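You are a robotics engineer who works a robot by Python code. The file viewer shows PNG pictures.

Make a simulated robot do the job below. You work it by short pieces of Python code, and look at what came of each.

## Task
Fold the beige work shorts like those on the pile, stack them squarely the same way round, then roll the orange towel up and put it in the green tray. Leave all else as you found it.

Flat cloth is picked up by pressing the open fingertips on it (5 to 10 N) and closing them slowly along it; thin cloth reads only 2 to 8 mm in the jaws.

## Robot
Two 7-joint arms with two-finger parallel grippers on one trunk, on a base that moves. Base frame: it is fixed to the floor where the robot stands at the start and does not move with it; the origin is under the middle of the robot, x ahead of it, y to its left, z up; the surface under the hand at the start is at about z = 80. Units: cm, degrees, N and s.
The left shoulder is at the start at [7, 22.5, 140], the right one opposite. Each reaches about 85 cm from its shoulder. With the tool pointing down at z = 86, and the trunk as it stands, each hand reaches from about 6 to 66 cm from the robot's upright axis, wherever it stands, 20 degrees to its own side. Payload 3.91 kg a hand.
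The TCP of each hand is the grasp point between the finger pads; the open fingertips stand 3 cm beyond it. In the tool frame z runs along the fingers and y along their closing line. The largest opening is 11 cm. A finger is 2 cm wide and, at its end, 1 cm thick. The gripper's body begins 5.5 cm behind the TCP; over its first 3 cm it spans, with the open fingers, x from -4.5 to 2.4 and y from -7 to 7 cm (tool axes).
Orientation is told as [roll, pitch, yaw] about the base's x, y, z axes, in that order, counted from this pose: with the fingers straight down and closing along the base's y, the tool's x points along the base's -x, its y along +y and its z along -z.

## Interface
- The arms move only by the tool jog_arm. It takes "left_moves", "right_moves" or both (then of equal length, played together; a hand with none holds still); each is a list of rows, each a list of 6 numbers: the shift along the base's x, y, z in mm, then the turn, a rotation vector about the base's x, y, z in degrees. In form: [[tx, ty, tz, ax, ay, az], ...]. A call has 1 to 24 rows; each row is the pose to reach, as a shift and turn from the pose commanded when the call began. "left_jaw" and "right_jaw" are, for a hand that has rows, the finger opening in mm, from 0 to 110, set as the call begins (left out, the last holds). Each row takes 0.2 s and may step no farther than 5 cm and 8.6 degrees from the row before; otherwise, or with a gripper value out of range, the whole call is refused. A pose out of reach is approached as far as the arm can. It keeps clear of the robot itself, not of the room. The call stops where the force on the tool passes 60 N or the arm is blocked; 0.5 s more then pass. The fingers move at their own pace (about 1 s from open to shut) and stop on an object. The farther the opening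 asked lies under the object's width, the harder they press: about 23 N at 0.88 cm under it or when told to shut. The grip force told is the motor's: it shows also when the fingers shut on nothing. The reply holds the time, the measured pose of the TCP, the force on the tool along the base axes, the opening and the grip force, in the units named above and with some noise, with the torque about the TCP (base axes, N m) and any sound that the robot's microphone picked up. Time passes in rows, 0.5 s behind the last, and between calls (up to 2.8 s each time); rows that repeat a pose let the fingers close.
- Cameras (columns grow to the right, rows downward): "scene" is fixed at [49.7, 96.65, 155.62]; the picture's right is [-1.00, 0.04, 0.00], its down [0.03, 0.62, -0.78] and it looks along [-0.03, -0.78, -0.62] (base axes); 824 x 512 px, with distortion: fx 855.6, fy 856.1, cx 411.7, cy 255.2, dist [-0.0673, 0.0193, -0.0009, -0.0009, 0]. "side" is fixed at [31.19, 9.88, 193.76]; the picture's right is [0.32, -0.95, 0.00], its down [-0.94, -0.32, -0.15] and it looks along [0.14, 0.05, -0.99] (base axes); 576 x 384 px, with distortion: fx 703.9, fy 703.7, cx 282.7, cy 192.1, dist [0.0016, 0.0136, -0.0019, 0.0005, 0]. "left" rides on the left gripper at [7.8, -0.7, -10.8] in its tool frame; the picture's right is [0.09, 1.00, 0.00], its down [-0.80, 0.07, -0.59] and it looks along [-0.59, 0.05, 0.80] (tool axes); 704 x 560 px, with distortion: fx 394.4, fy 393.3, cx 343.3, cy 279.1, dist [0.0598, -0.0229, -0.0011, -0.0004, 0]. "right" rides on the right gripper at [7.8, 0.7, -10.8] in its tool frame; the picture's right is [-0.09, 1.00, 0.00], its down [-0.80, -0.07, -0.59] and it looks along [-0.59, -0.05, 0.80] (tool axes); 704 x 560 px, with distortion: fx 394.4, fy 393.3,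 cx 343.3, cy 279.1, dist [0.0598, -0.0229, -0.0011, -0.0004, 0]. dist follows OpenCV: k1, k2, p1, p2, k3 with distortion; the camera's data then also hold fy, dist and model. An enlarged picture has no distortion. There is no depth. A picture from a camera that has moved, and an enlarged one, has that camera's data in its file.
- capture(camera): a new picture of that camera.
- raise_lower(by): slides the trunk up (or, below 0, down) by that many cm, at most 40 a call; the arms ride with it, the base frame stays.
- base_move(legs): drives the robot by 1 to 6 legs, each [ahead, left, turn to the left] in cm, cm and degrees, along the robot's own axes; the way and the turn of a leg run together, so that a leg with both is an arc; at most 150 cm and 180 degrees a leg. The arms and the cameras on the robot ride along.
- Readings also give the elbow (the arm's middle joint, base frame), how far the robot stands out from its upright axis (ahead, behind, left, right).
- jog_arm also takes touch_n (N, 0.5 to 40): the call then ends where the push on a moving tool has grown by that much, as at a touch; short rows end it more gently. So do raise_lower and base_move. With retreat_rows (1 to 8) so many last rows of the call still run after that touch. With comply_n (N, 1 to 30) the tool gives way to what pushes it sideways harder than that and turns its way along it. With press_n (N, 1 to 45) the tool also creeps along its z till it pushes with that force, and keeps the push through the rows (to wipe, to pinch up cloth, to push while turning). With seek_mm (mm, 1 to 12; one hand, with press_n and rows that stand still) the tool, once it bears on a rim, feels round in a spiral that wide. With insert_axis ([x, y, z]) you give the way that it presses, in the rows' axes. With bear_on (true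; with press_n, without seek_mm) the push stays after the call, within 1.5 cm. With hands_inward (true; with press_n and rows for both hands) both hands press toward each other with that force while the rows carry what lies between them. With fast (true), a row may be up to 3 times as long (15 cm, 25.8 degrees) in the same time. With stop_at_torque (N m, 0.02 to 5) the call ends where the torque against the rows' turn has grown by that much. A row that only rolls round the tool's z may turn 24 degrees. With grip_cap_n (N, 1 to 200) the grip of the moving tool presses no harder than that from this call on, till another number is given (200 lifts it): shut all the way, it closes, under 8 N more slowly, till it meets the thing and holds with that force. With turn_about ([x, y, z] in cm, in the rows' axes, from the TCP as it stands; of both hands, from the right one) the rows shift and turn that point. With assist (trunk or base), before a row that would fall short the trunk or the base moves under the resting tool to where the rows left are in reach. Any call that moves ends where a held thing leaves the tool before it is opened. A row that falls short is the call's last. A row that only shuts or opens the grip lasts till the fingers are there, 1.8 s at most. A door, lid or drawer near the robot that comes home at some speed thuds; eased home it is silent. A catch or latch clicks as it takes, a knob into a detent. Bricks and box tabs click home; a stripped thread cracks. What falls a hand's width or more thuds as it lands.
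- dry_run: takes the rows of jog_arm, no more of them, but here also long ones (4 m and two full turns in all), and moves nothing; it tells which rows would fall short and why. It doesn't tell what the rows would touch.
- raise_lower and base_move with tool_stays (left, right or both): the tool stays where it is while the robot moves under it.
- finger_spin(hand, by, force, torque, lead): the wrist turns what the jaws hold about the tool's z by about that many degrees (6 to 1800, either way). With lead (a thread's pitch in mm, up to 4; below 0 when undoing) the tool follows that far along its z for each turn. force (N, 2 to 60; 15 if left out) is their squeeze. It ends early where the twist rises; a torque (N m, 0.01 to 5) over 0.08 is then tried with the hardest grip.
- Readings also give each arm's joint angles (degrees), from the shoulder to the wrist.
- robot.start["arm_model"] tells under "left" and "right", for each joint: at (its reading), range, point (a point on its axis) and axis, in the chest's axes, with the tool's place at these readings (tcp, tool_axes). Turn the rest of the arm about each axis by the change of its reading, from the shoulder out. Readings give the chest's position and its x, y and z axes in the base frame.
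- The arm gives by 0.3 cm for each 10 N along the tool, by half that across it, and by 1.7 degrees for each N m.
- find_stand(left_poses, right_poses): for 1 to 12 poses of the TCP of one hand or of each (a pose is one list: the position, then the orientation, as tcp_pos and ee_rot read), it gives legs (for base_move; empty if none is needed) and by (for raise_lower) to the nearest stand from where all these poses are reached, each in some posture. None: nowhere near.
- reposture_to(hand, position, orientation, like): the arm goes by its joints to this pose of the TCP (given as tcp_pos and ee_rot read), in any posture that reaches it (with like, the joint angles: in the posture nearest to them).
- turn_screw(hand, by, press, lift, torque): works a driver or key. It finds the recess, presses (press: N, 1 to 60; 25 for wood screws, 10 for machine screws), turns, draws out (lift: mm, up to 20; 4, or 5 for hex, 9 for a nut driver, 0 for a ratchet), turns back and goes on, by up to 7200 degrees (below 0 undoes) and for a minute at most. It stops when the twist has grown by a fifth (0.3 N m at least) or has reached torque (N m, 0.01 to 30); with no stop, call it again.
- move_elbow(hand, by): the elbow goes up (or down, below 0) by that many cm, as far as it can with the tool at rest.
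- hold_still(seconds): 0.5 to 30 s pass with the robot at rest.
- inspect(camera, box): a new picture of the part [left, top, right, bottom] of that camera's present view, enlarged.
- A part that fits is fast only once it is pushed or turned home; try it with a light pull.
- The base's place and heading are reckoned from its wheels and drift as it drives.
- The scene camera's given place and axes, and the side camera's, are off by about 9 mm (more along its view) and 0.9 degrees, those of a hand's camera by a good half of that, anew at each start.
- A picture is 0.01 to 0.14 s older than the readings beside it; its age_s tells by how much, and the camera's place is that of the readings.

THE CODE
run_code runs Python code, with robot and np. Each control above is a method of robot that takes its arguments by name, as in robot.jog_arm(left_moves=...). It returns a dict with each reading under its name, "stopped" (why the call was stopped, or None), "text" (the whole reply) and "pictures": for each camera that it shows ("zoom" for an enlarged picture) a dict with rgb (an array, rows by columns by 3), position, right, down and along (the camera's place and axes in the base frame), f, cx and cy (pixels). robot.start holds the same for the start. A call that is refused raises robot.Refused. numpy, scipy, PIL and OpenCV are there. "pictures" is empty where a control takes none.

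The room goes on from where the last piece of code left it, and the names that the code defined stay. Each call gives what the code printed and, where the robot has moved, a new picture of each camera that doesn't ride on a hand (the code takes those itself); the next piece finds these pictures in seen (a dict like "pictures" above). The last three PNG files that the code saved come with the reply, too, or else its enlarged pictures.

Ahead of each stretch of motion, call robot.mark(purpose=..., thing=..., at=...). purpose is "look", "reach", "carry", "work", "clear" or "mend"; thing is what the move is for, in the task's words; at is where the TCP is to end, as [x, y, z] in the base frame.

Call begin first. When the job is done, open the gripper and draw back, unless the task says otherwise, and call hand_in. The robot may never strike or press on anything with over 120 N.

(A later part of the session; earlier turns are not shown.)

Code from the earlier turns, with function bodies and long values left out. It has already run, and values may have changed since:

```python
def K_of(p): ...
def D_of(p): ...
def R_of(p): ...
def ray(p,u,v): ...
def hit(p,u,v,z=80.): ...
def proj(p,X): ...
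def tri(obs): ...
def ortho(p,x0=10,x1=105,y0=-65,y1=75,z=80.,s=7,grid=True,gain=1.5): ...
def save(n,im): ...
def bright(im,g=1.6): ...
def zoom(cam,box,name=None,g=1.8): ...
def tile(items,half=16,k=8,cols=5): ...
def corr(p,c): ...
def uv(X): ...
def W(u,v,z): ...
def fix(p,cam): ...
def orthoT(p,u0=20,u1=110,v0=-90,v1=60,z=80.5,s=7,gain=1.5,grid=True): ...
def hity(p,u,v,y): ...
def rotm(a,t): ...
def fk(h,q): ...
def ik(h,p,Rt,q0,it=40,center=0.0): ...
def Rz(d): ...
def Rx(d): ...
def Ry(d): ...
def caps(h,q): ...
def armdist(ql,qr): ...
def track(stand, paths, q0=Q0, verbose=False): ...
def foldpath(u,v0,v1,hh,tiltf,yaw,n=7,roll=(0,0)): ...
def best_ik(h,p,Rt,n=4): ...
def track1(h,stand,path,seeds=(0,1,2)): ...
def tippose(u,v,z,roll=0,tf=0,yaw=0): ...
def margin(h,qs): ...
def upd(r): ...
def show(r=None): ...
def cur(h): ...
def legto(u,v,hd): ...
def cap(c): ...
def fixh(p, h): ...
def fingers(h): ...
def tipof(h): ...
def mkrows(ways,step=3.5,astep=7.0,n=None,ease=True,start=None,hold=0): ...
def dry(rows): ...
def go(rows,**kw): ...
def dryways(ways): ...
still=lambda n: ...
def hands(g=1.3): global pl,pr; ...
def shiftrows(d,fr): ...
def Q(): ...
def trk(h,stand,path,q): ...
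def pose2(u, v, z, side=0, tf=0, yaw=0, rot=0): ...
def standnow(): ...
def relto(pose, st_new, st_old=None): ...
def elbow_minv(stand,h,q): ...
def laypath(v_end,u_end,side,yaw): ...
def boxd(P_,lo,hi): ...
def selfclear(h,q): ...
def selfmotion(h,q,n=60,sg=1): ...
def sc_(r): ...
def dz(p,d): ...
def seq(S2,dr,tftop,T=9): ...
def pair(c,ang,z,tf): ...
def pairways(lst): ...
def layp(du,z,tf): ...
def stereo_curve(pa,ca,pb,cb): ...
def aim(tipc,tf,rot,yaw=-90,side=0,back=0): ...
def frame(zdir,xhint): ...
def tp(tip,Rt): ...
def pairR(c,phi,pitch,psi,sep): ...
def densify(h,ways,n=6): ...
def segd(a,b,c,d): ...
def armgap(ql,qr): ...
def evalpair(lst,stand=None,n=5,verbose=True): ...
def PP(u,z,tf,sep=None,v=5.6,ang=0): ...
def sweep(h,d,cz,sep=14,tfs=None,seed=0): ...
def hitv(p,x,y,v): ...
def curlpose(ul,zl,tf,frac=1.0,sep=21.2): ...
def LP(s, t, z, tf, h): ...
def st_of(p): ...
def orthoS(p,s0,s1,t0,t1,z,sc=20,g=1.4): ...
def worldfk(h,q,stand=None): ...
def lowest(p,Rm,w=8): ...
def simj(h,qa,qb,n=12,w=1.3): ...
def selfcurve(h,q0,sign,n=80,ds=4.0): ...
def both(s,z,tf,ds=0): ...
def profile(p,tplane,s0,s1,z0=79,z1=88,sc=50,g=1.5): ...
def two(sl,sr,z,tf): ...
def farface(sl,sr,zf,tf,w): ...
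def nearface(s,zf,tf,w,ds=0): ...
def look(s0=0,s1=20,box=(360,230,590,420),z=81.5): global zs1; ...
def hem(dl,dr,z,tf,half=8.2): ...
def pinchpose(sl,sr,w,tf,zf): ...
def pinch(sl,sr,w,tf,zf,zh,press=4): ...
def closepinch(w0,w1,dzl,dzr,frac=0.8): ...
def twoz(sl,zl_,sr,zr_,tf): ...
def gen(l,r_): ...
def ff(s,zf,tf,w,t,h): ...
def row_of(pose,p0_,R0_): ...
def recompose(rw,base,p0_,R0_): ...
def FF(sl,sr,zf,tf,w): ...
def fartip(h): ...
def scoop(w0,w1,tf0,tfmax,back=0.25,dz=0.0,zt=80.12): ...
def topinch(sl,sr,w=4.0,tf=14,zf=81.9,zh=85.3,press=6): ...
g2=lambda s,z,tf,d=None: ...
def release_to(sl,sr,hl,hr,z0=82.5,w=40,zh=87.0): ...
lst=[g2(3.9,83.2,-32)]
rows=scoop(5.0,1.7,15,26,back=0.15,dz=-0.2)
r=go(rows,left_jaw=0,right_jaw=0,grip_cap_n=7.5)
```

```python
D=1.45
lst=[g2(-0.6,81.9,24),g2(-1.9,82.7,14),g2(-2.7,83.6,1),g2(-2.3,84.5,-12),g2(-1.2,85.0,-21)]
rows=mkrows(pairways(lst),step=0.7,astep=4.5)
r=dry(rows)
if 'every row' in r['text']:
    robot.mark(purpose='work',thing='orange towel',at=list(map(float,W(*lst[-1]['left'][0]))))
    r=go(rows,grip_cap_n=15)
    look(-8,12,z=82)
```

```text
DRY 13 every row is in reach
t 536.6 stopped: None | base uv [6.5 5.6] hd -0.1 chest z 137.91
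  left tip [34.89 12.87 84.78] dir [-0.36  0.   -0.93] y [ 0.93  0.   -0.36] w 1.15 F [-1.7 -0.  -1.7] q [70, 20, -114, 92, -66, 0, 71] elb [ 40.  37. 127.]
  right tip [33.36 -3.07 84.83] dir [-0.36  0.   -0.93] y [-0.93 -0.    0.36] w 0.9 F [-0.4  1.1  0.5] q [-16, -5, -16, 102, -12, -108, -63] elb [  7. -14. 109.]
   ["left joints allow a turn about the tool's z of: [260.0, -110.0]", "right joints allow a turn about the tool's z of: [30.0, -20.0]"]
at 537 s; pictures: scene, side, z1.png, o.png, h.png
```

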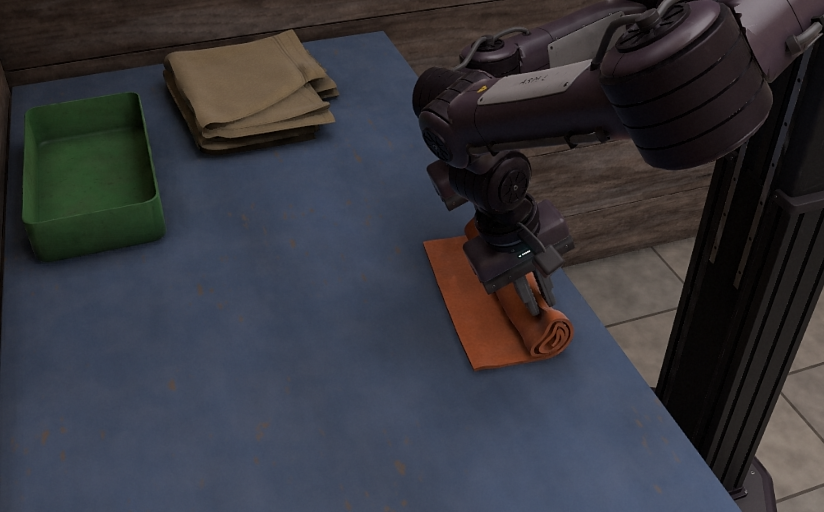

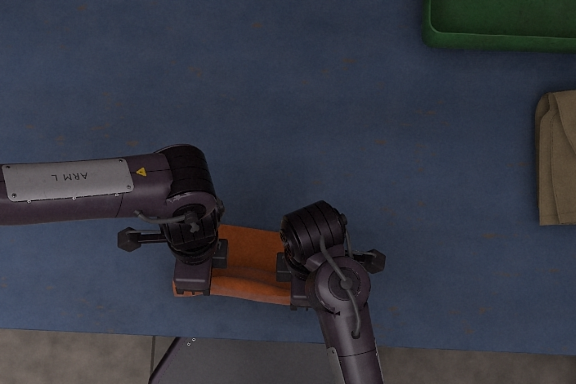

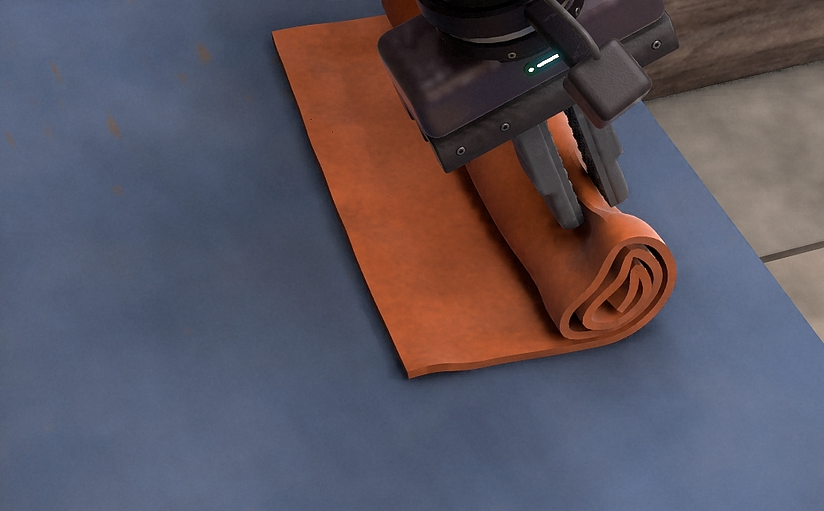

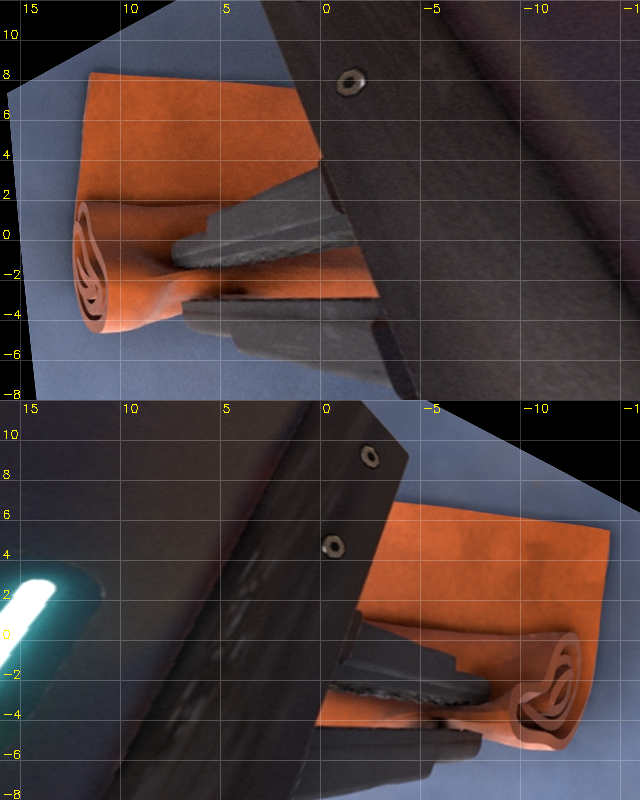

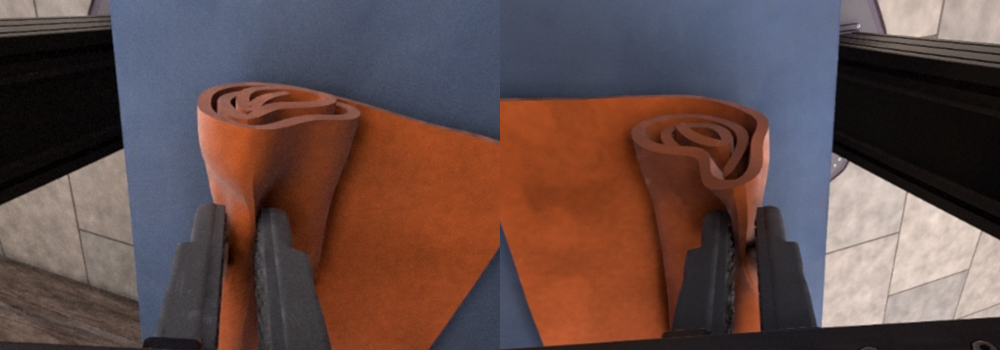

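```python
D=1.45;TL,TR=6.85,-9.05
lst=[g2(0.4,85.2,-26),g2(2.1,84.9,-29),g2(3.7,84.2,-30.5),g2(4.8,83.4,-31)]
rows=mkrows(pairways(lst),step=0.6,astep=3.5)
r=dry(rows)
if 'every row' in r['text']:
    robot.mark(purpose='work',thing='orange towel',at=list(map(float,W(*lst[-1]['left'][0]))))
    r=go(rows)
    look(-6,14,z=82)
```

```text
DRY 14 every row is in reach
t 539.8 stopped: None | base uv [6.5 5.6] hd -0.1 chest z 137.94
  left tip [40.77 12.41 83.34] dir [-0.52 -0.   -0.86] y [ 0.86 -0.   -0.52] w 1.1 F [-0.7 -1.2  0.4] q [68, 8, -116, 62, -72, 20, 55] elb [ 41.  30. 126.]
  right tip [39.37 -3.45 83.41] dir [-0.52  0.   -0.86] y [-0.86  0.    0.52] w 0.9 F [0.8 0.7 0.3] q [2, -9, -12, 80, -3, -114, -73] elb [ 16. -12. 108.]
   ["left joints allow a turn about the tool's z of: [250.0, -120.0]", "right joints allow a turn about the tool's z of: [40.0, 0.0]"]
at 540 s; pictures: scene, side, z1.png, o.png, h.png
```

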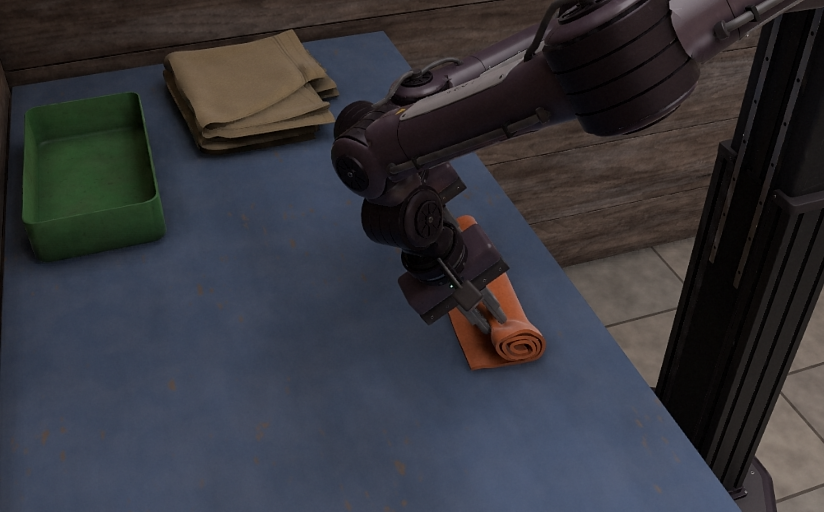

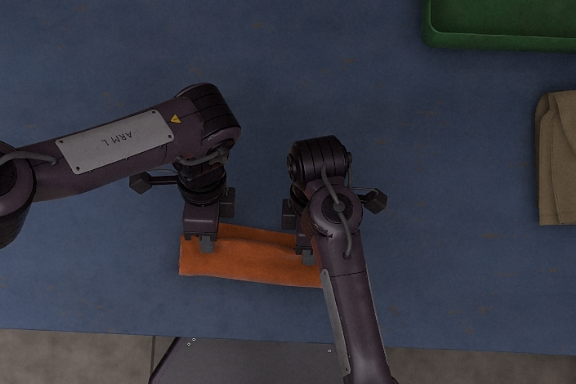

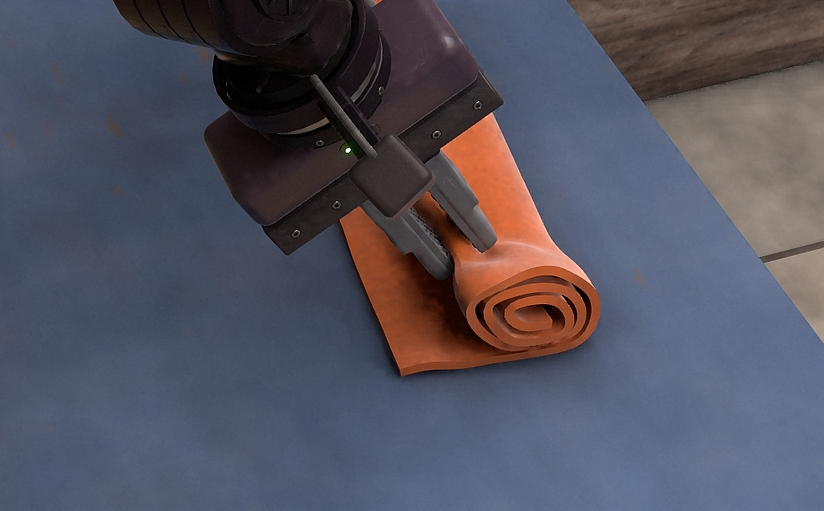

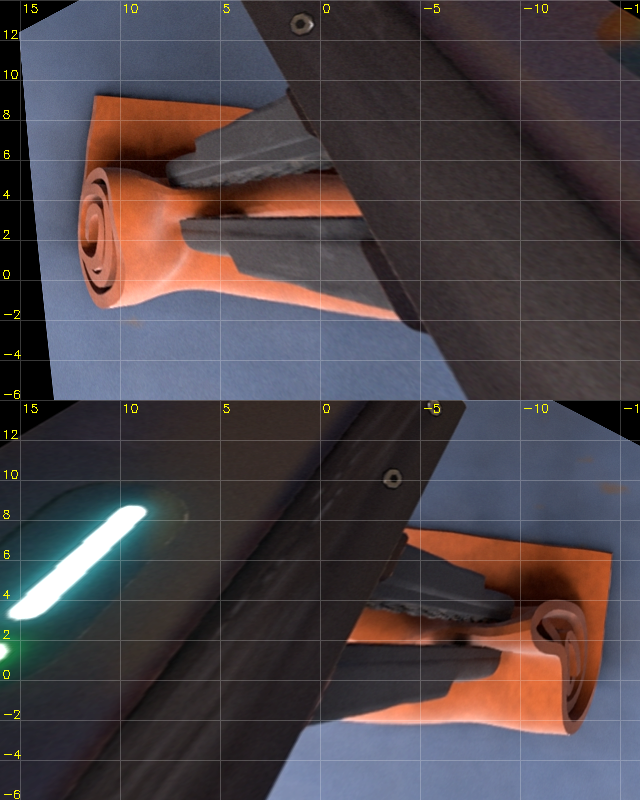

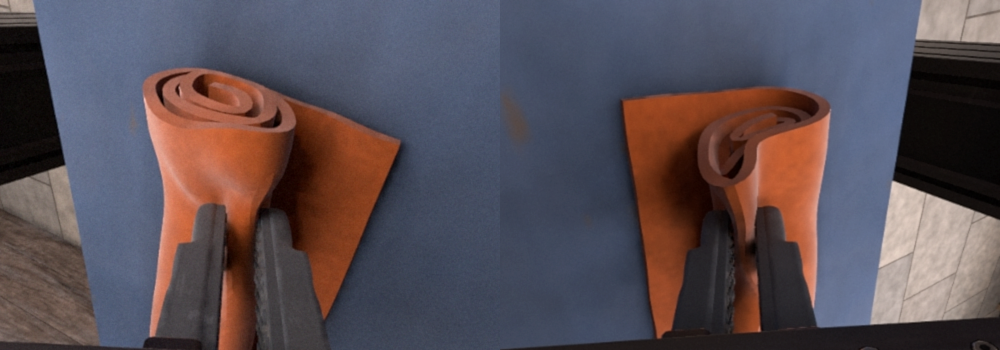

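```python
lst=[g2(5.3,82.85,-31)]
rows=mkrows(pairways(lst),step=0.5,astep=3)
r=dry(rows);assert 'every row' in r['text']
robot.mark(purpose='work',thing='orange towel',at=list(map(float,W(*lst[-1]['left'][0]))))
r=go(rows)
def release_to(sl,sr,hl,hr,z0=82.5,w=40,zh=87.0):
    lst=[gen((sl+0.5,z0+0.2,-29),(sr+0.5,z0+0.2,-29)),gen((sl+1.1,z0+1.0,-26),(sr+1.1,z0+1.0,-26)),gen((sl+1.1,z0+2.8,-20),(sr+1.1,z0+2.8,-20)),
         gen(((sl+hl)/2+0.9,zh,-9),((sr+hr)/2+0.9,zh,-9)),gen((hl,zh,3),(hr,zh,3))]
    a=mkrows(pairways(lst),step=0.9,astep=5)
    a={k:[list(map(float,x)) for x in [np.array(v[0])*0.3,np.array(v[0])*0.65]+v] for k,v in a.items()}
    r=dry(a);assert 'every row' in r['text']
    robot.mark(purpose='clear',thing='orange towel',at=list(map(float,W(*lst[-1]['left'][0]))))
    return go(a,left_jaw=w,right_jaw=w,grip_cap_n=200)
r=release_to(5.3,3.85,1.8,0.4,z0=82.85,w=36,zh=87.6)
look(-6,14,z=82)
```

```text
DRY 3 every row is in reach
t 540.9 stopped: None | base uv [6.5 5.6] hd -0.1 chest z 137.94
  left tip [41.31 12.5  82.9 ] dir [-0.51 -0.01 -0.86] y [ 0.86  0.   -0.52] w 1.13 F [-1.1 -1.  -1.7] q [68, 8, -117, 60, -71, 21, 54] elb [ 41.  30. 126.]
  right tip [39.88 -3.47 82.81] dir [-0.51 -0.   -0.86] y [-0.86 -0.    0.51] w 0.9 F [-0.   3.4  0.6] q [3, -9, -12, 78, -3, -112, -73] elb [ 16. -12. 108.]
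   ["left joints allow a turn about the tool's z of: [250.0, -120.0]", "right joints allow a turn about the tool's z of: [40.0, 0.0]"]
DRY 15 every row is in reach
t 544.7 stopped: None | base uv [6.5 5.6] hd -0.1 chest z 137.92
  left tip [37.81 12.44 87.62] dir [ 0.05  0.01 -1.  ] y [ 1.   -0.    0.05] w 3.61 F [ 0.1 -0.1 -0.4] q [74, 23, -117, 109, -62, -27, 84] elb [ 40.  38. 130.]
  right tip [36.37 -3.44 87.6 ] dir [ 0.05  0.   -1.  ] y [-1.    0.   -0.05] w 3.59 F [1.6 0.1 0.6] q [-20, 14, -30, 117, -2, -90, -55] elb [  5. -23. 110.]
   ["left joints allow a turn about the tool's z of: [270.0, -100.0]", "right joints allow a turn about the tool's z of: [280.0, -170.0]"]
at 545 s; pictures: scene, side, z1.png, o.png, h.png
```

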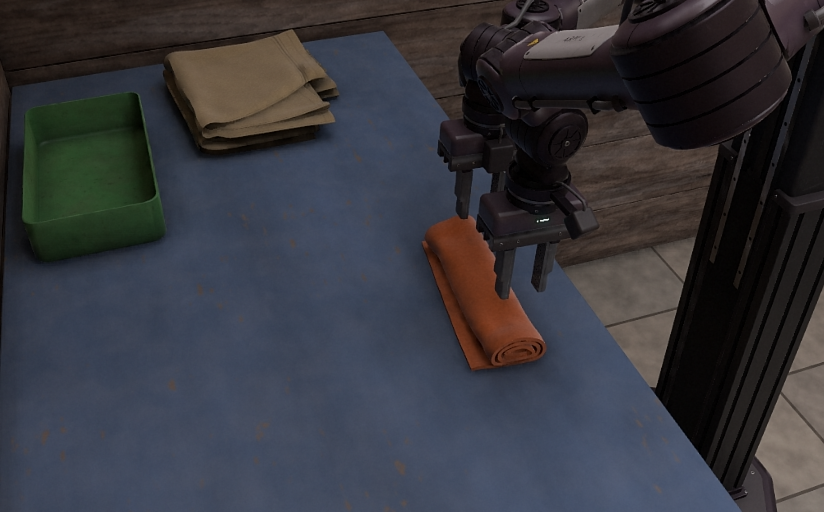

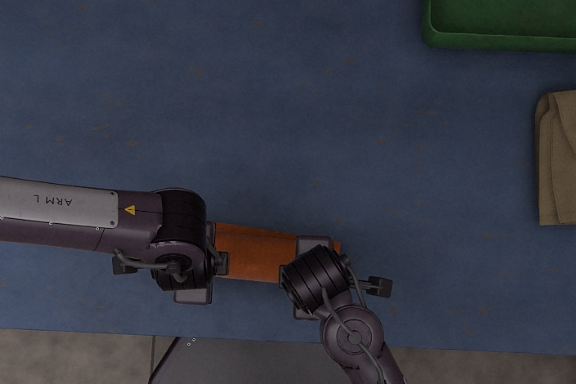

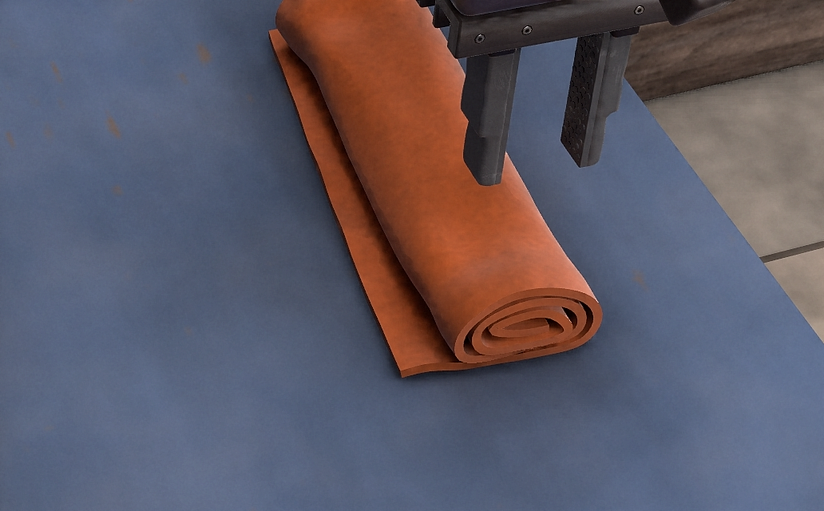

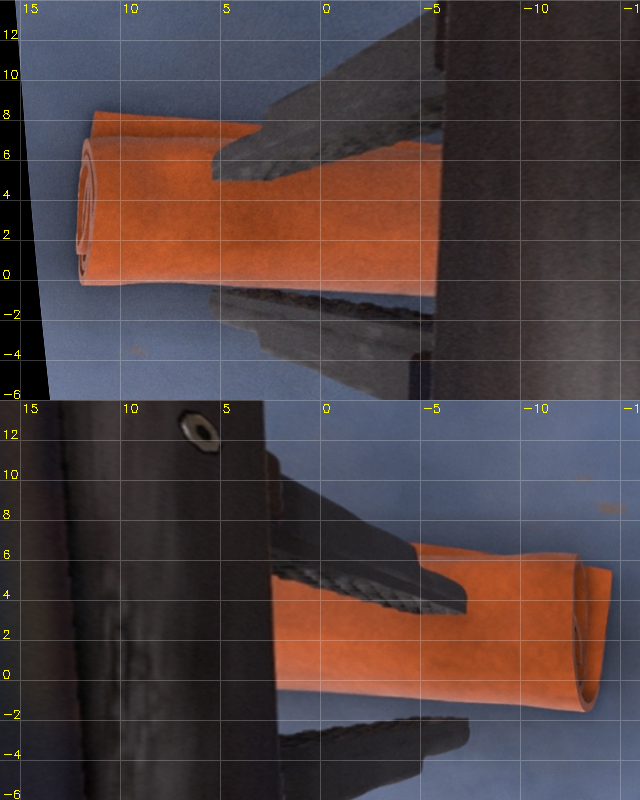

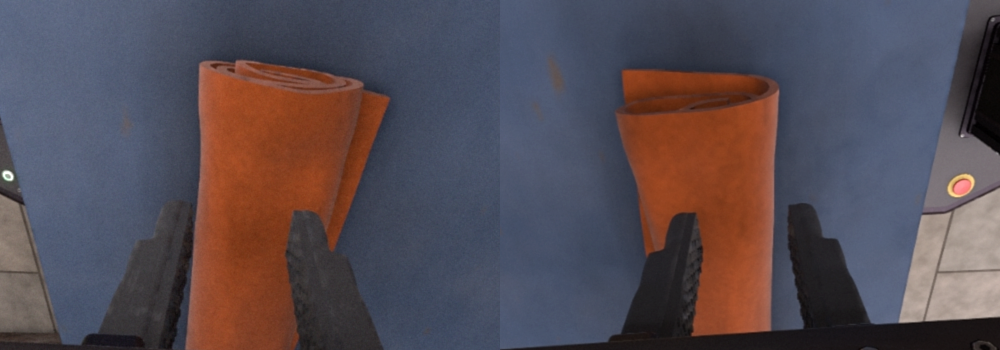

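```python
TL,TR=6.9,-9.0
topinch(3.3,2.2,w=5.0,tf=16,zf=82.3,zh=86.0)
rows=scoop(5.0,1.9,16,27,back=0.15,dz=-0.25)
r=dry(rows);assert 'every row' in r['text']
robot.mark(purpose='work',thing='orange towel',at=list(map(float,W(*cur('left')[0]))))
r=go(rows,left_jaw=0,right_jaw=0,grip_cap_n=7.5)
look(-6,14,z=82)
```

```text
DRY 9 every row is in reach
t 546.7 stopped: None | base uv [6.5 5.6] hd -0.1 chest z 137.91
  left tip [36.95 12.45 81.69] dir [ 0.28 -0.   -0.96] y [0.96 0.   0.28] w 5.04 F [-0.  -0.8  2.4] q [67, 19, -127, 106, -47, -48, 80] elb [ 39.  36. 126.]
  right tip [35.88 -3.47 81.74] dir [ 0.28 -0.   -0.96] y [-0.96  0.   -0.28] w 5.01 F [ 0.9 -0.9  2.3] q [-9, 33, -55, 111, 12, -70, -39] elb [ 10. -32. 112.]
   ["left joints allow a turn about the tool's z of: [270.0, -280.0]", "right joints allow a turn about the tool's z of: [130.0, -270.0]"]
t 548.0 stopped: None | base uv [6.5 5.6] hd -0.1 chest z 137.91
  left tip [36.98 12.41 81.48] dir [ 0.28 -0.   -0.96] y [0.96 0.   0.28] w 5.06 F [-0.  -0.7  5. ] q [67, 19, -128, 105, -47, -48, 80] elb [ 39.  36. 126.]
  right tip [35.98 -3.44 81.44] dir [ 0.28 -0.   -0.96] y [-0.96  0.   -0.28] w 5.01 F [0.4 0.1 5.8] q [-9, 33, -55, 110, 12, -69, -39] elb [ 10. -32. 112.]
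   ["left joints allow a turn about the tool's z of: [270.0, -280.0]", "right joints allow a turn about the tool's z of: [130.0, -270.0]"]
left far 3.38 82.17 tf end 27.0
right far 2.39 82.13 tf end 27.0
DRY 14 every row is in reach
t 551.6 stopped: None | base uv [6.5 5.6] hd -0.1 chest z 137.91
  left tip [38.29 12.38 81.53] dir [ 0.46  0.   -0.89] y [ 0.89 -0.    0.46] w 2.53 F [-0.4 -1.   6. ] q [66, 17, -132, 105, -41, -61, 80] elb [ 39.  35. 125.]
  right tip [37.29 -3.4  81.49] dir [ 0.46  0.   -0.89] y [-0.89  0.   -0.46] w 2.51 F [-1.7 -0.7  5.1] q [3, 38, -77, 108, 36, -61, -43] elb [ 15. -34. 113.]
   ["left joints allow a turn about the tool's z of: [270.0, -280.0]", "right joints allow a turn about the tool's z of: [170.0, -270.0]"]
at 552 s; pictures: scene, side, z1.png, o.png, h.png
```

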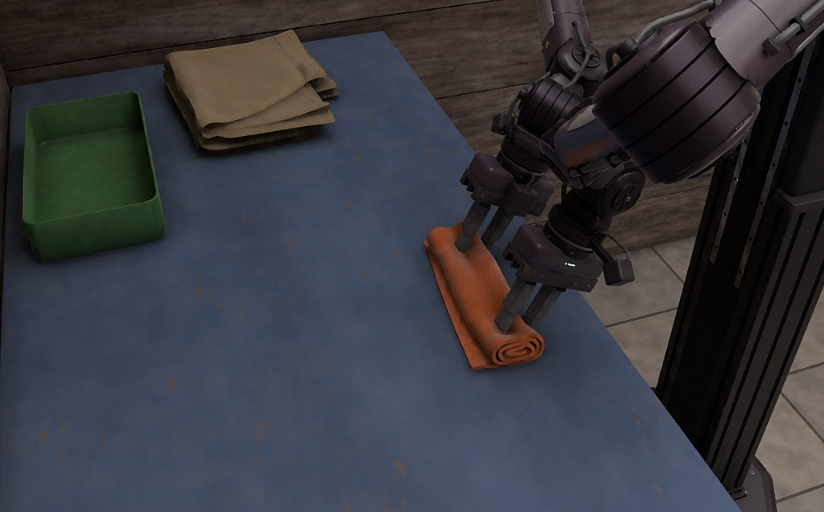

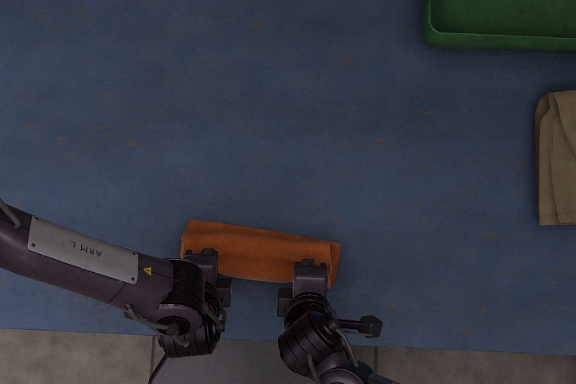

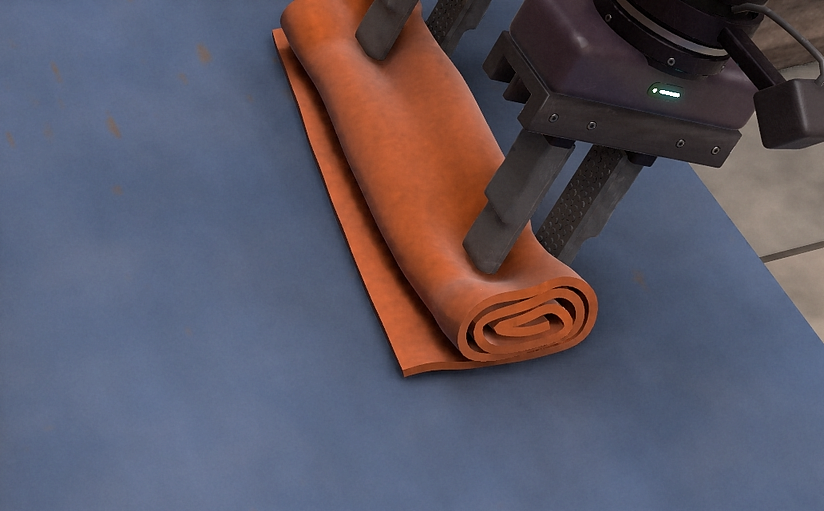

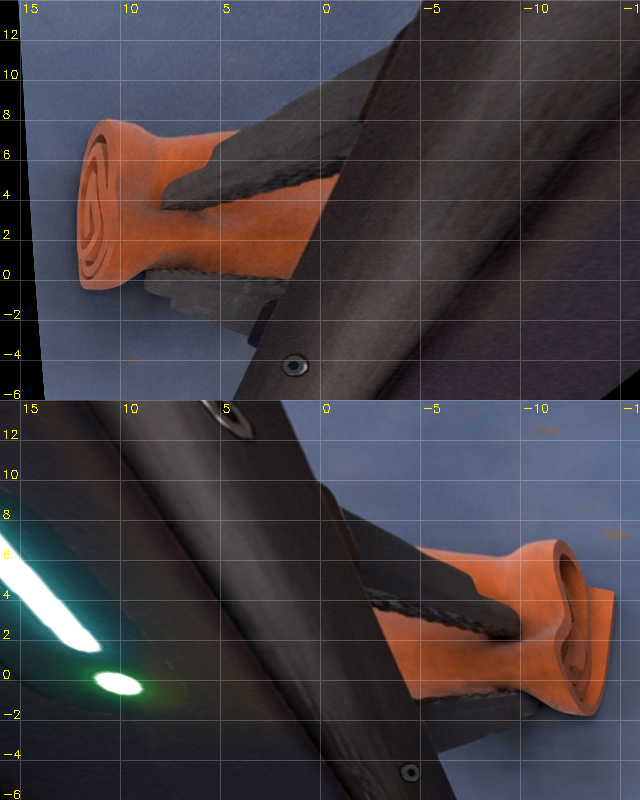

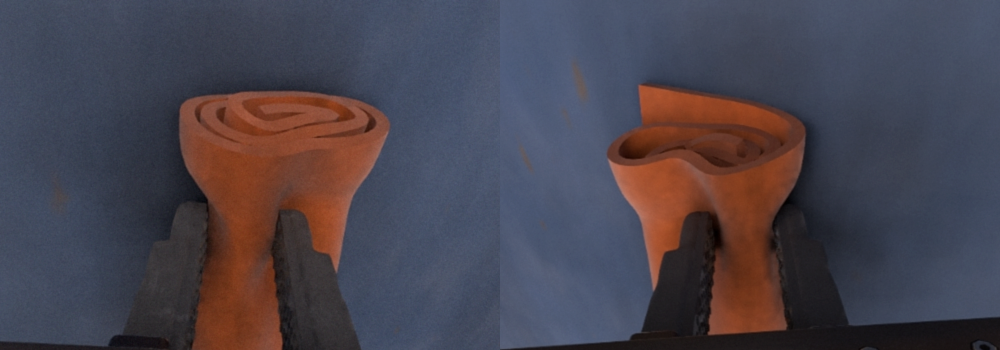

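```python
D=1.1
lst=[g2(1.9,81.9,25),g2(0.0,82.6,15),g2(-1.6,83.5,2),g2(-1.5,84.3,-12),g2(-0.4,84.8,-21)]
rows=mkrows(pairways(lst),step=0.7,astep=4.5)
r=dry(rows)
if 'every row' in r['text']:
    robot.mark(purpose='work',thing='orange towel',at=list(map(float,W(*lst[-1]['left'][0]))))
    r=go(rows,grip_cap_n=15)
    look(-8,12,z=82)
```

```text
DRY 13 every row is in reach
t 554.7 stopped: None | base uv [6.5 5.6] hd -0.1 chest z 138.03
  left tip [35.63 12.58 84.67] dir [-0.36 -0.   -0.93] y [ 0.93  0.   -0.36] w 1.29 F [-1.4 -2.6 -1.9] q [70, 20, -114, 90, -66, 1, 70] elb [ 40.  36. 127.]
  right tip [34.5  -3.44 84.65] dir [-0.36 -0.01 -0.93] y [-0.93 -0.    0.36] w 1.63 F [-0.   2.3 -2. ] q [-14, -5, -16, 99, -10, -108, -65] elb [  8. -14. 109.]
   ["left joints allow a turn about the tool's z of: [260.0, -110.0]", "right joints allow a turn about the tool's z of: [30.0, -30.0]"]
at 555 s; pictures: scene, side, z1.png, o.png, h.png
```

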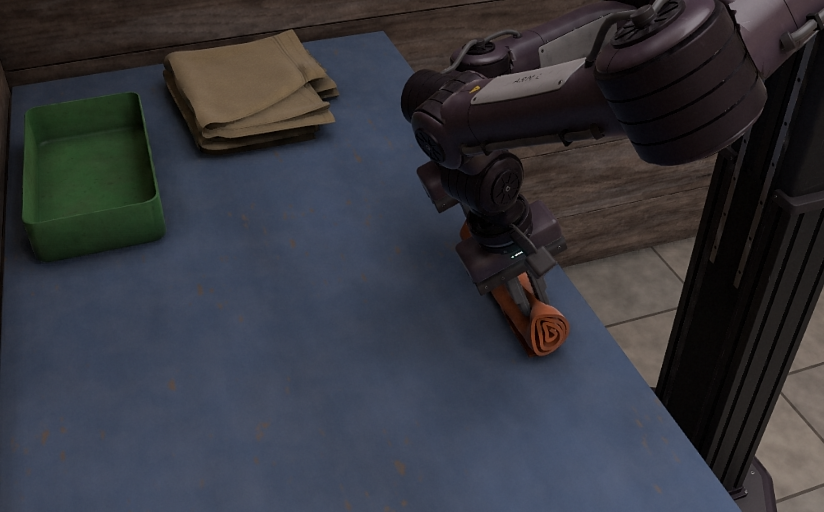

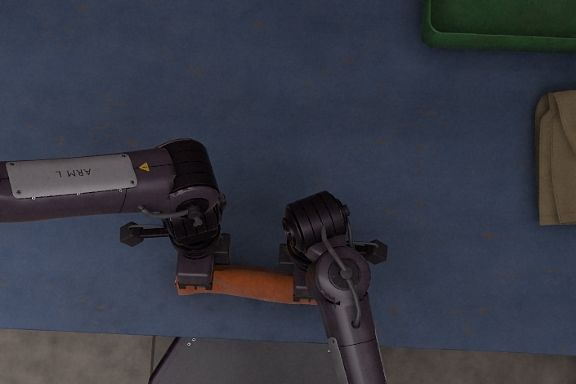

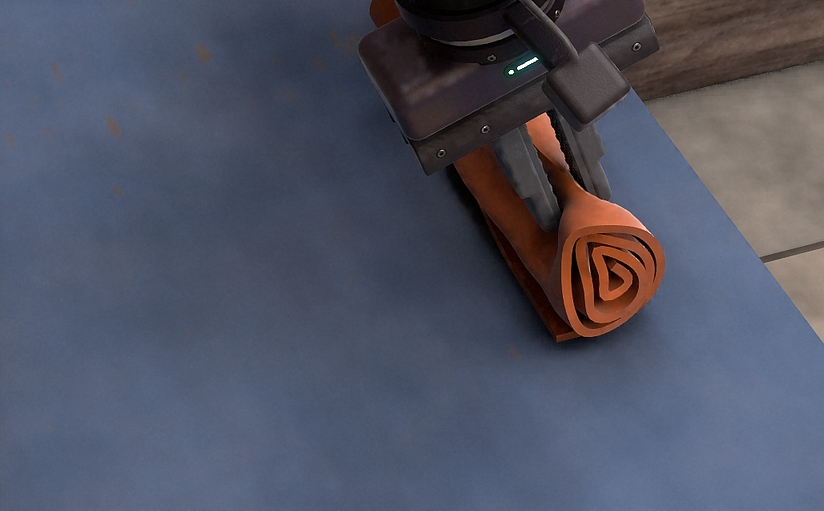

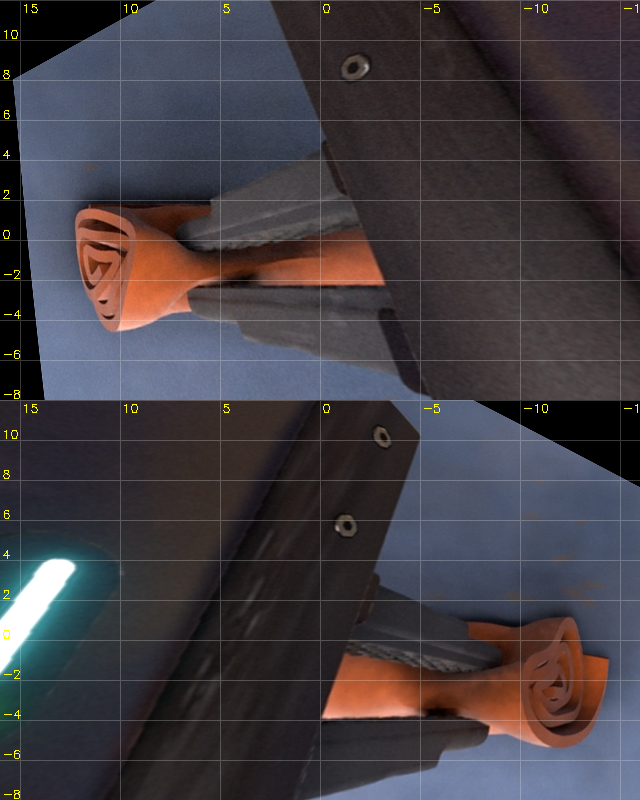

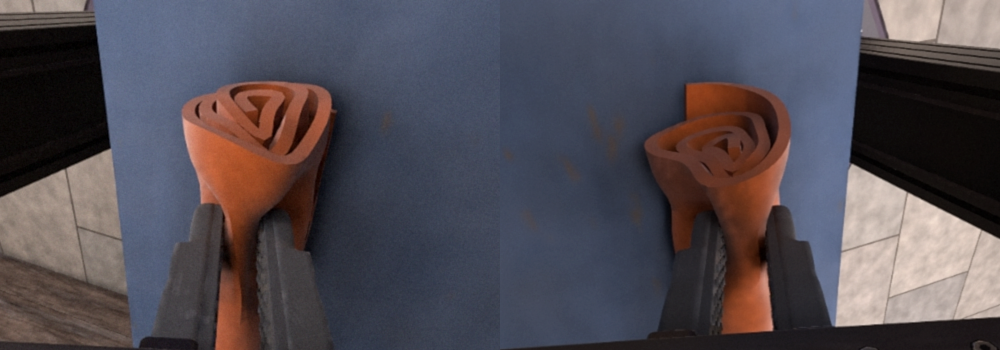

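```python
TL,TR=6.7,-9.2
lst=[g2(1.1,84.95,-25,1.3),g2(2.6,84.5,-28,1.7),g2(3.8,83.7,-30,2.1)]
rows=mkrows(pairways(lst),step=0.6,astep=3.5)
r=dry(rows)
if 'every row' in r['text']:
    robot.mark(purpose='work',thing='orange towel',at=list(map(float,W(*lst[-1]['left'][0]))))
    r=go(rows)
    look(-8,12,z=82)
```

```text
DRY 10 every row is in reach
t 557.2 stopped: None | base uv [6.5 5.6] hd -0.1 chest z 137.99
  left tip [39.79 12.28 83.67] dir [-0.5  -0.   -0.87] y [ 0.87  0.   -0.5 ] w 1.27 F [-1.2 -1.1  0.2] q [69, 10, -115, 68, -71, 17, 58] elb [ 41.  32. 126.]
  right tip [37.78 -3.57 83.63] dir [-0.5   0.   -0.87] y [-0.87 -0.    0.5 ] w 1.61 F [ 0.8  2.6 -1.2] q [-2, -8, -12, 85, -4, -113, -72] elb [ 14. -12. 108.]
   ["left joints allow a turn about the tool's z of: [250.0, -120.0]", "right joints allow a turn about the tool's z of: [30.0, 0.0]"]
at 557 s; pictures: scene, side, z1.png, o.png, h.png
```

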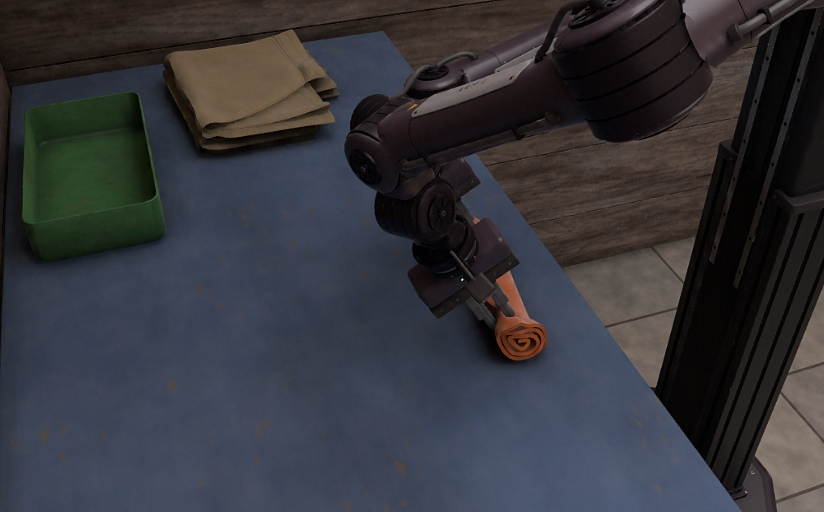

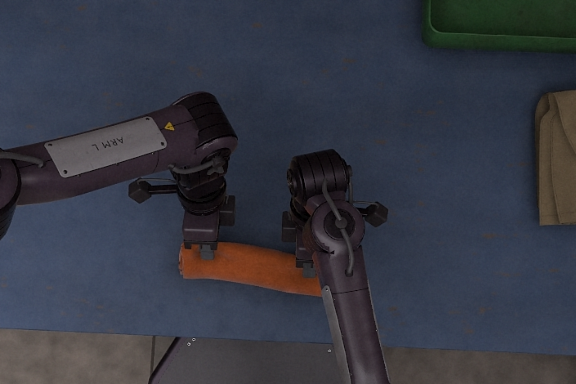

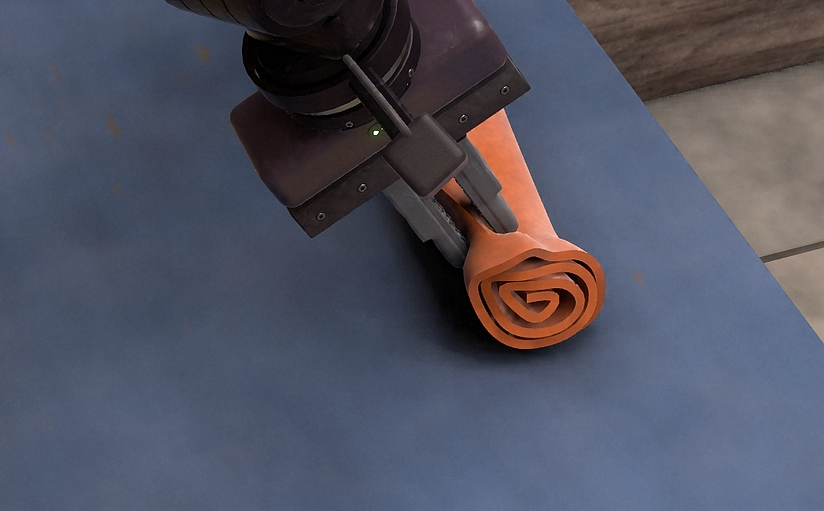

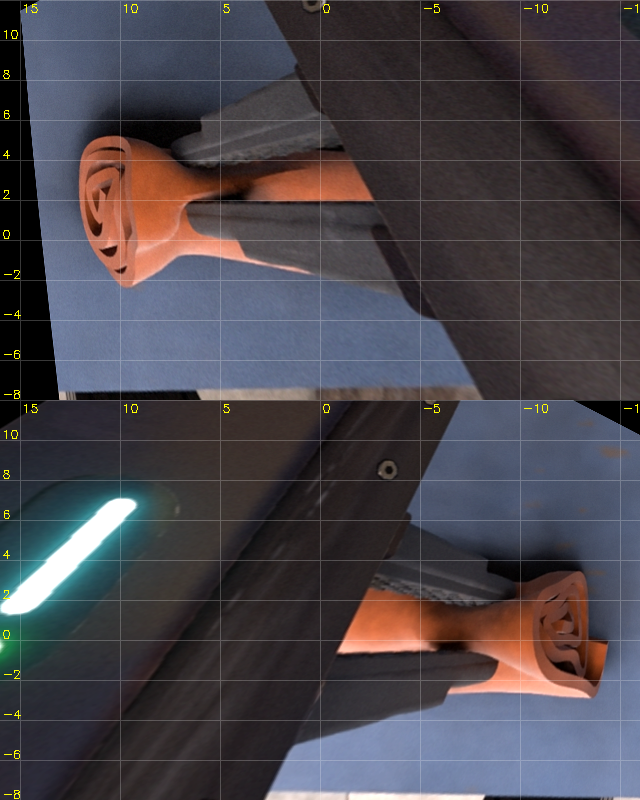

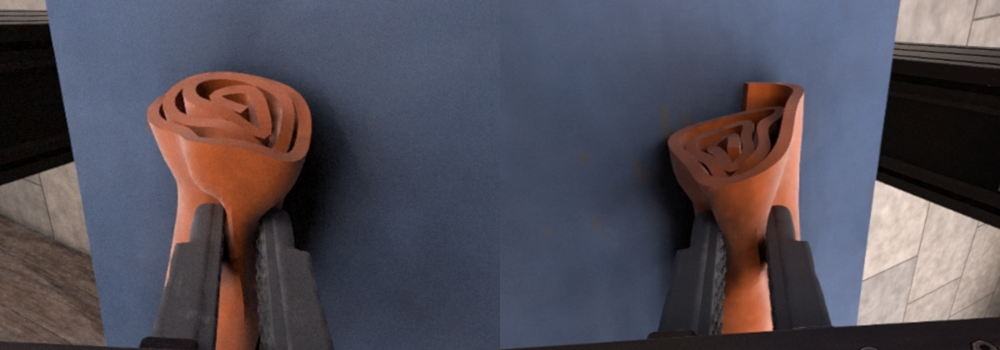

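```python
sc=fix(zoom('scene',[0,70,220,280],'zt.png',2.0),'scene')
sd=fix(cap('side'),'side')
save('ot.png',np.hstack([orthoT(sc,68,102,-62,-14,z=87,s=12,gain=2.0),orthoT(sd,68,102,-62,-14,z=87,s=12,gain=2.0)]))
def carrypose(u,v,z,tf,sep=15.0,ang=0):
    d=Rz(ang)@np.array([0,sep/2,0])
    return {'left':pose2(u+d[0],v+d[1],z,0,tf,-90,ang),'right':pose2(u-d[0],v-d[1],z,0,tf,90,ang)}
q0=Q()
for su,sv,cz in [(23,-38,138),(23,-38,128),(23,-38,120),(23,-33,125),(23,-28,125),(24,-38,115)]:
  for tf in(8,15):
    res={}
    for h in('left','right'):
        # from the pick-up (in base-relative terms) out to the tray
        path=[]
        for f in np.linspace(0,1,14):
            u=su+30.5+(85-su-30.5)*f;v=sv+(-38.5-sv)*f;z=92+(cz-138)*(1-f)*0
            path.append(carrypose(u,v,z,-5+(tf+5)*f)[h])
        for z in(88,84,81.3): path.append(carrypose(85,-38.5,z,tf)[h])
        e,qs=trk(h,(su,sv,0,cz),path,q0[h]);res[h]=(e,qs[-1])
    ql,qr=res['left'][1],res['right'][1]
    print(su,sv,cz,tf,'err',round(res['left'][0],2),round(res['right'][0],2),ql.round().astype(int),qr.round().astype(int),'gap %.1f'%armgap(ql,qr),'elbR',(fk('right',qr)[2][3]+[su,sv,cz]).round())
```

```text
23 -38 138 8 err 0.05 0.05 [ 58  -9 -51   5 -42 -37 -18] [ 39  -5 -21  33 -14 -64 -56] gap 5.0 elbR [ 50. -57. 116.]
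23 -38 138 15 err 0.05 0.05 [ 56   3 -80  31 -48 -27  13] [ 33  -1 -28  45 -15 -60 -50] gap 5.0 elbR [ 47. -59. 114.]
23 -38 128 8 err 0.05 3.15 [  74    5 -100   41  -65   -7   37] [ 32  -6 -15  59  -6 -84 -68] gap 5.0 elbR [ 47. -57. 104.]
23 -38 128 15 err 0.05 3.15 [ 71  12 -94  55 -61 -19  39] [ 27  -3 -20  67  -5 -79 -65] gap 5.0 elbR [ 45. -58. 102.]
23 -38 120 8 err 0.05 7.54 [  87    9 -107   55  -68    2   48] [ 33  -7 -15  70  -1 -96 -73] gap 5.0 elbR [ 48. -56.  96.]
23 -38 120 15 err 0.05 7.54 [  85   15 -103   65  -66  -10   51] [ 29  -4 -18  77   0 -91 -71] gap 5.0 elbR [ 46. -58.  95.]
23 -33 125 8 err 0.05 4.61 [  78   -3 -104   38  -67   -2   42] [ 30  -4 -10  68  -5 -90 -75] gap 5.0 elbR [ 46. -53. 100.]
23 -33 125 15 err 0.05 4.61 [ 76   5 -98  51 -64 -16  45] [ 25  -2 -13  75  -4 -85 -73] gap 5.0 elbR [ 44. -54.  99.]
23 -28 125 8 err 0.05 4.61 [  77  -18 -110   18  -67    6   41] [ 29  -2  -4  70  -7 -91 -79] gap 5.0 elbR [ 46. -50. 100.]
23 -28 125 15 err 0.05 4.61 [ 75  -6 -97  40 -64 -16  44] [ 23   0  -6  77  -7 -85 -77] gap 5.0 elbR [ 43. -50.  98.]
24 -38 115 8 err 0.05 11.11 [  95   11 -111   64  -70    7   54] [  34   -7  -16   77    1 -104  -74] gap 5.0 elbR [ 49. -56.  92.]
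24 -38 115 15 err 0.05 11.11 [  94   17 -107   73  -68   -5   57] [ 30  -5 -19  84   2 -99 -73] gap 5.0 elbR [ 47. -58.  90.]
at 557 s; pictures: zt.png, ot.png
```

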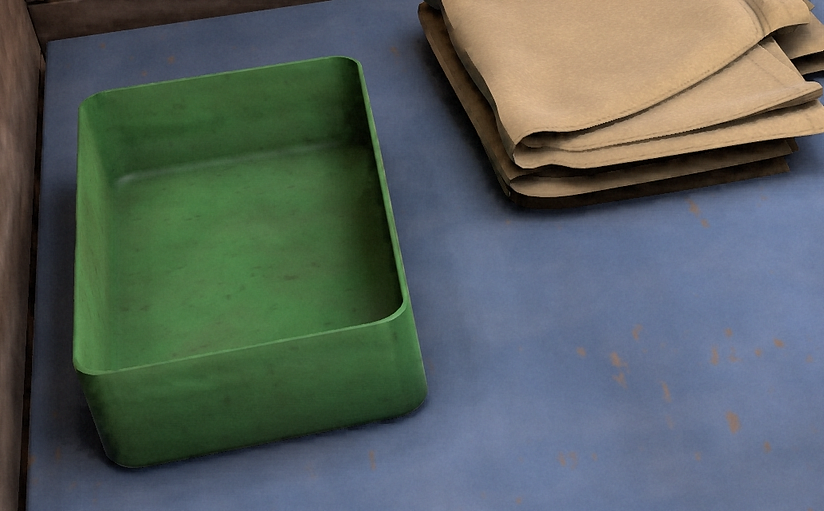

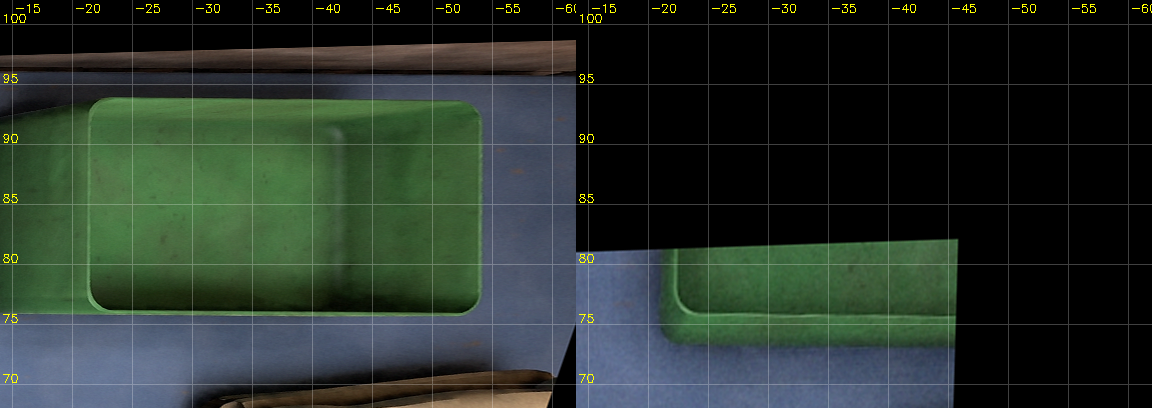

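```python
D=2.0
lst=[g2(4.4,83.9,-28),g2(5.0,84.8,-24),g2(4.7,86.0,-16),g2(3.3,86.3,-8,1.9),g2(2.6,86.0,-5,1.8)]
a=mkrows(pairways(lst),step=0.8,astep=4)
a={k:[list(map(float,x)) for x in [np.array(v[0])*0.3,np.array(v[0])*0.65]+v] for k,v in a.items()}
r=dry(a);assert 'every row' in r['text']
robot.mark(purpose='reach',thing='orange towel',at=list(map(float,W(*lst[-1]['left'][0]))))
r=go(a,left_jaw=100,right_jaw=100,grip_cap_n=200)
look(-8,12,z=82)
```

```text
DRY 12 every row is in reach
t 560.0 stopped: None | base uv [6.5 5.6] hd -0.1 chest z 137.87
  left tip [38.63 12.37 85.97] dir [-0.1  0.  -1. ] y [ 1.  -0.  -0.1] w 10.05 F [-0.9 -0.  -0.8] q [74, 22, -116, 100, -62, -15, 77] elb [ 40.  37. 129.]
  right tip [36.78 -3.63 86.09] dir [-0.09  0.   -1.  ] y [-1.    0.    0.09] w 10.03 F [-0.5  0.5 -2.1] q [-18, 5, -24, 110, -5, -97, -61] elb [  6. -19. 109.]
   ["left joints allow a turn about the tool's z of: [260.0, -110.0]", "right joints allow a turn about the tool's z of: [40.0, -140.0]"]
at 560 s; pictures: scene, side, z1.png, o.png, h.png
```

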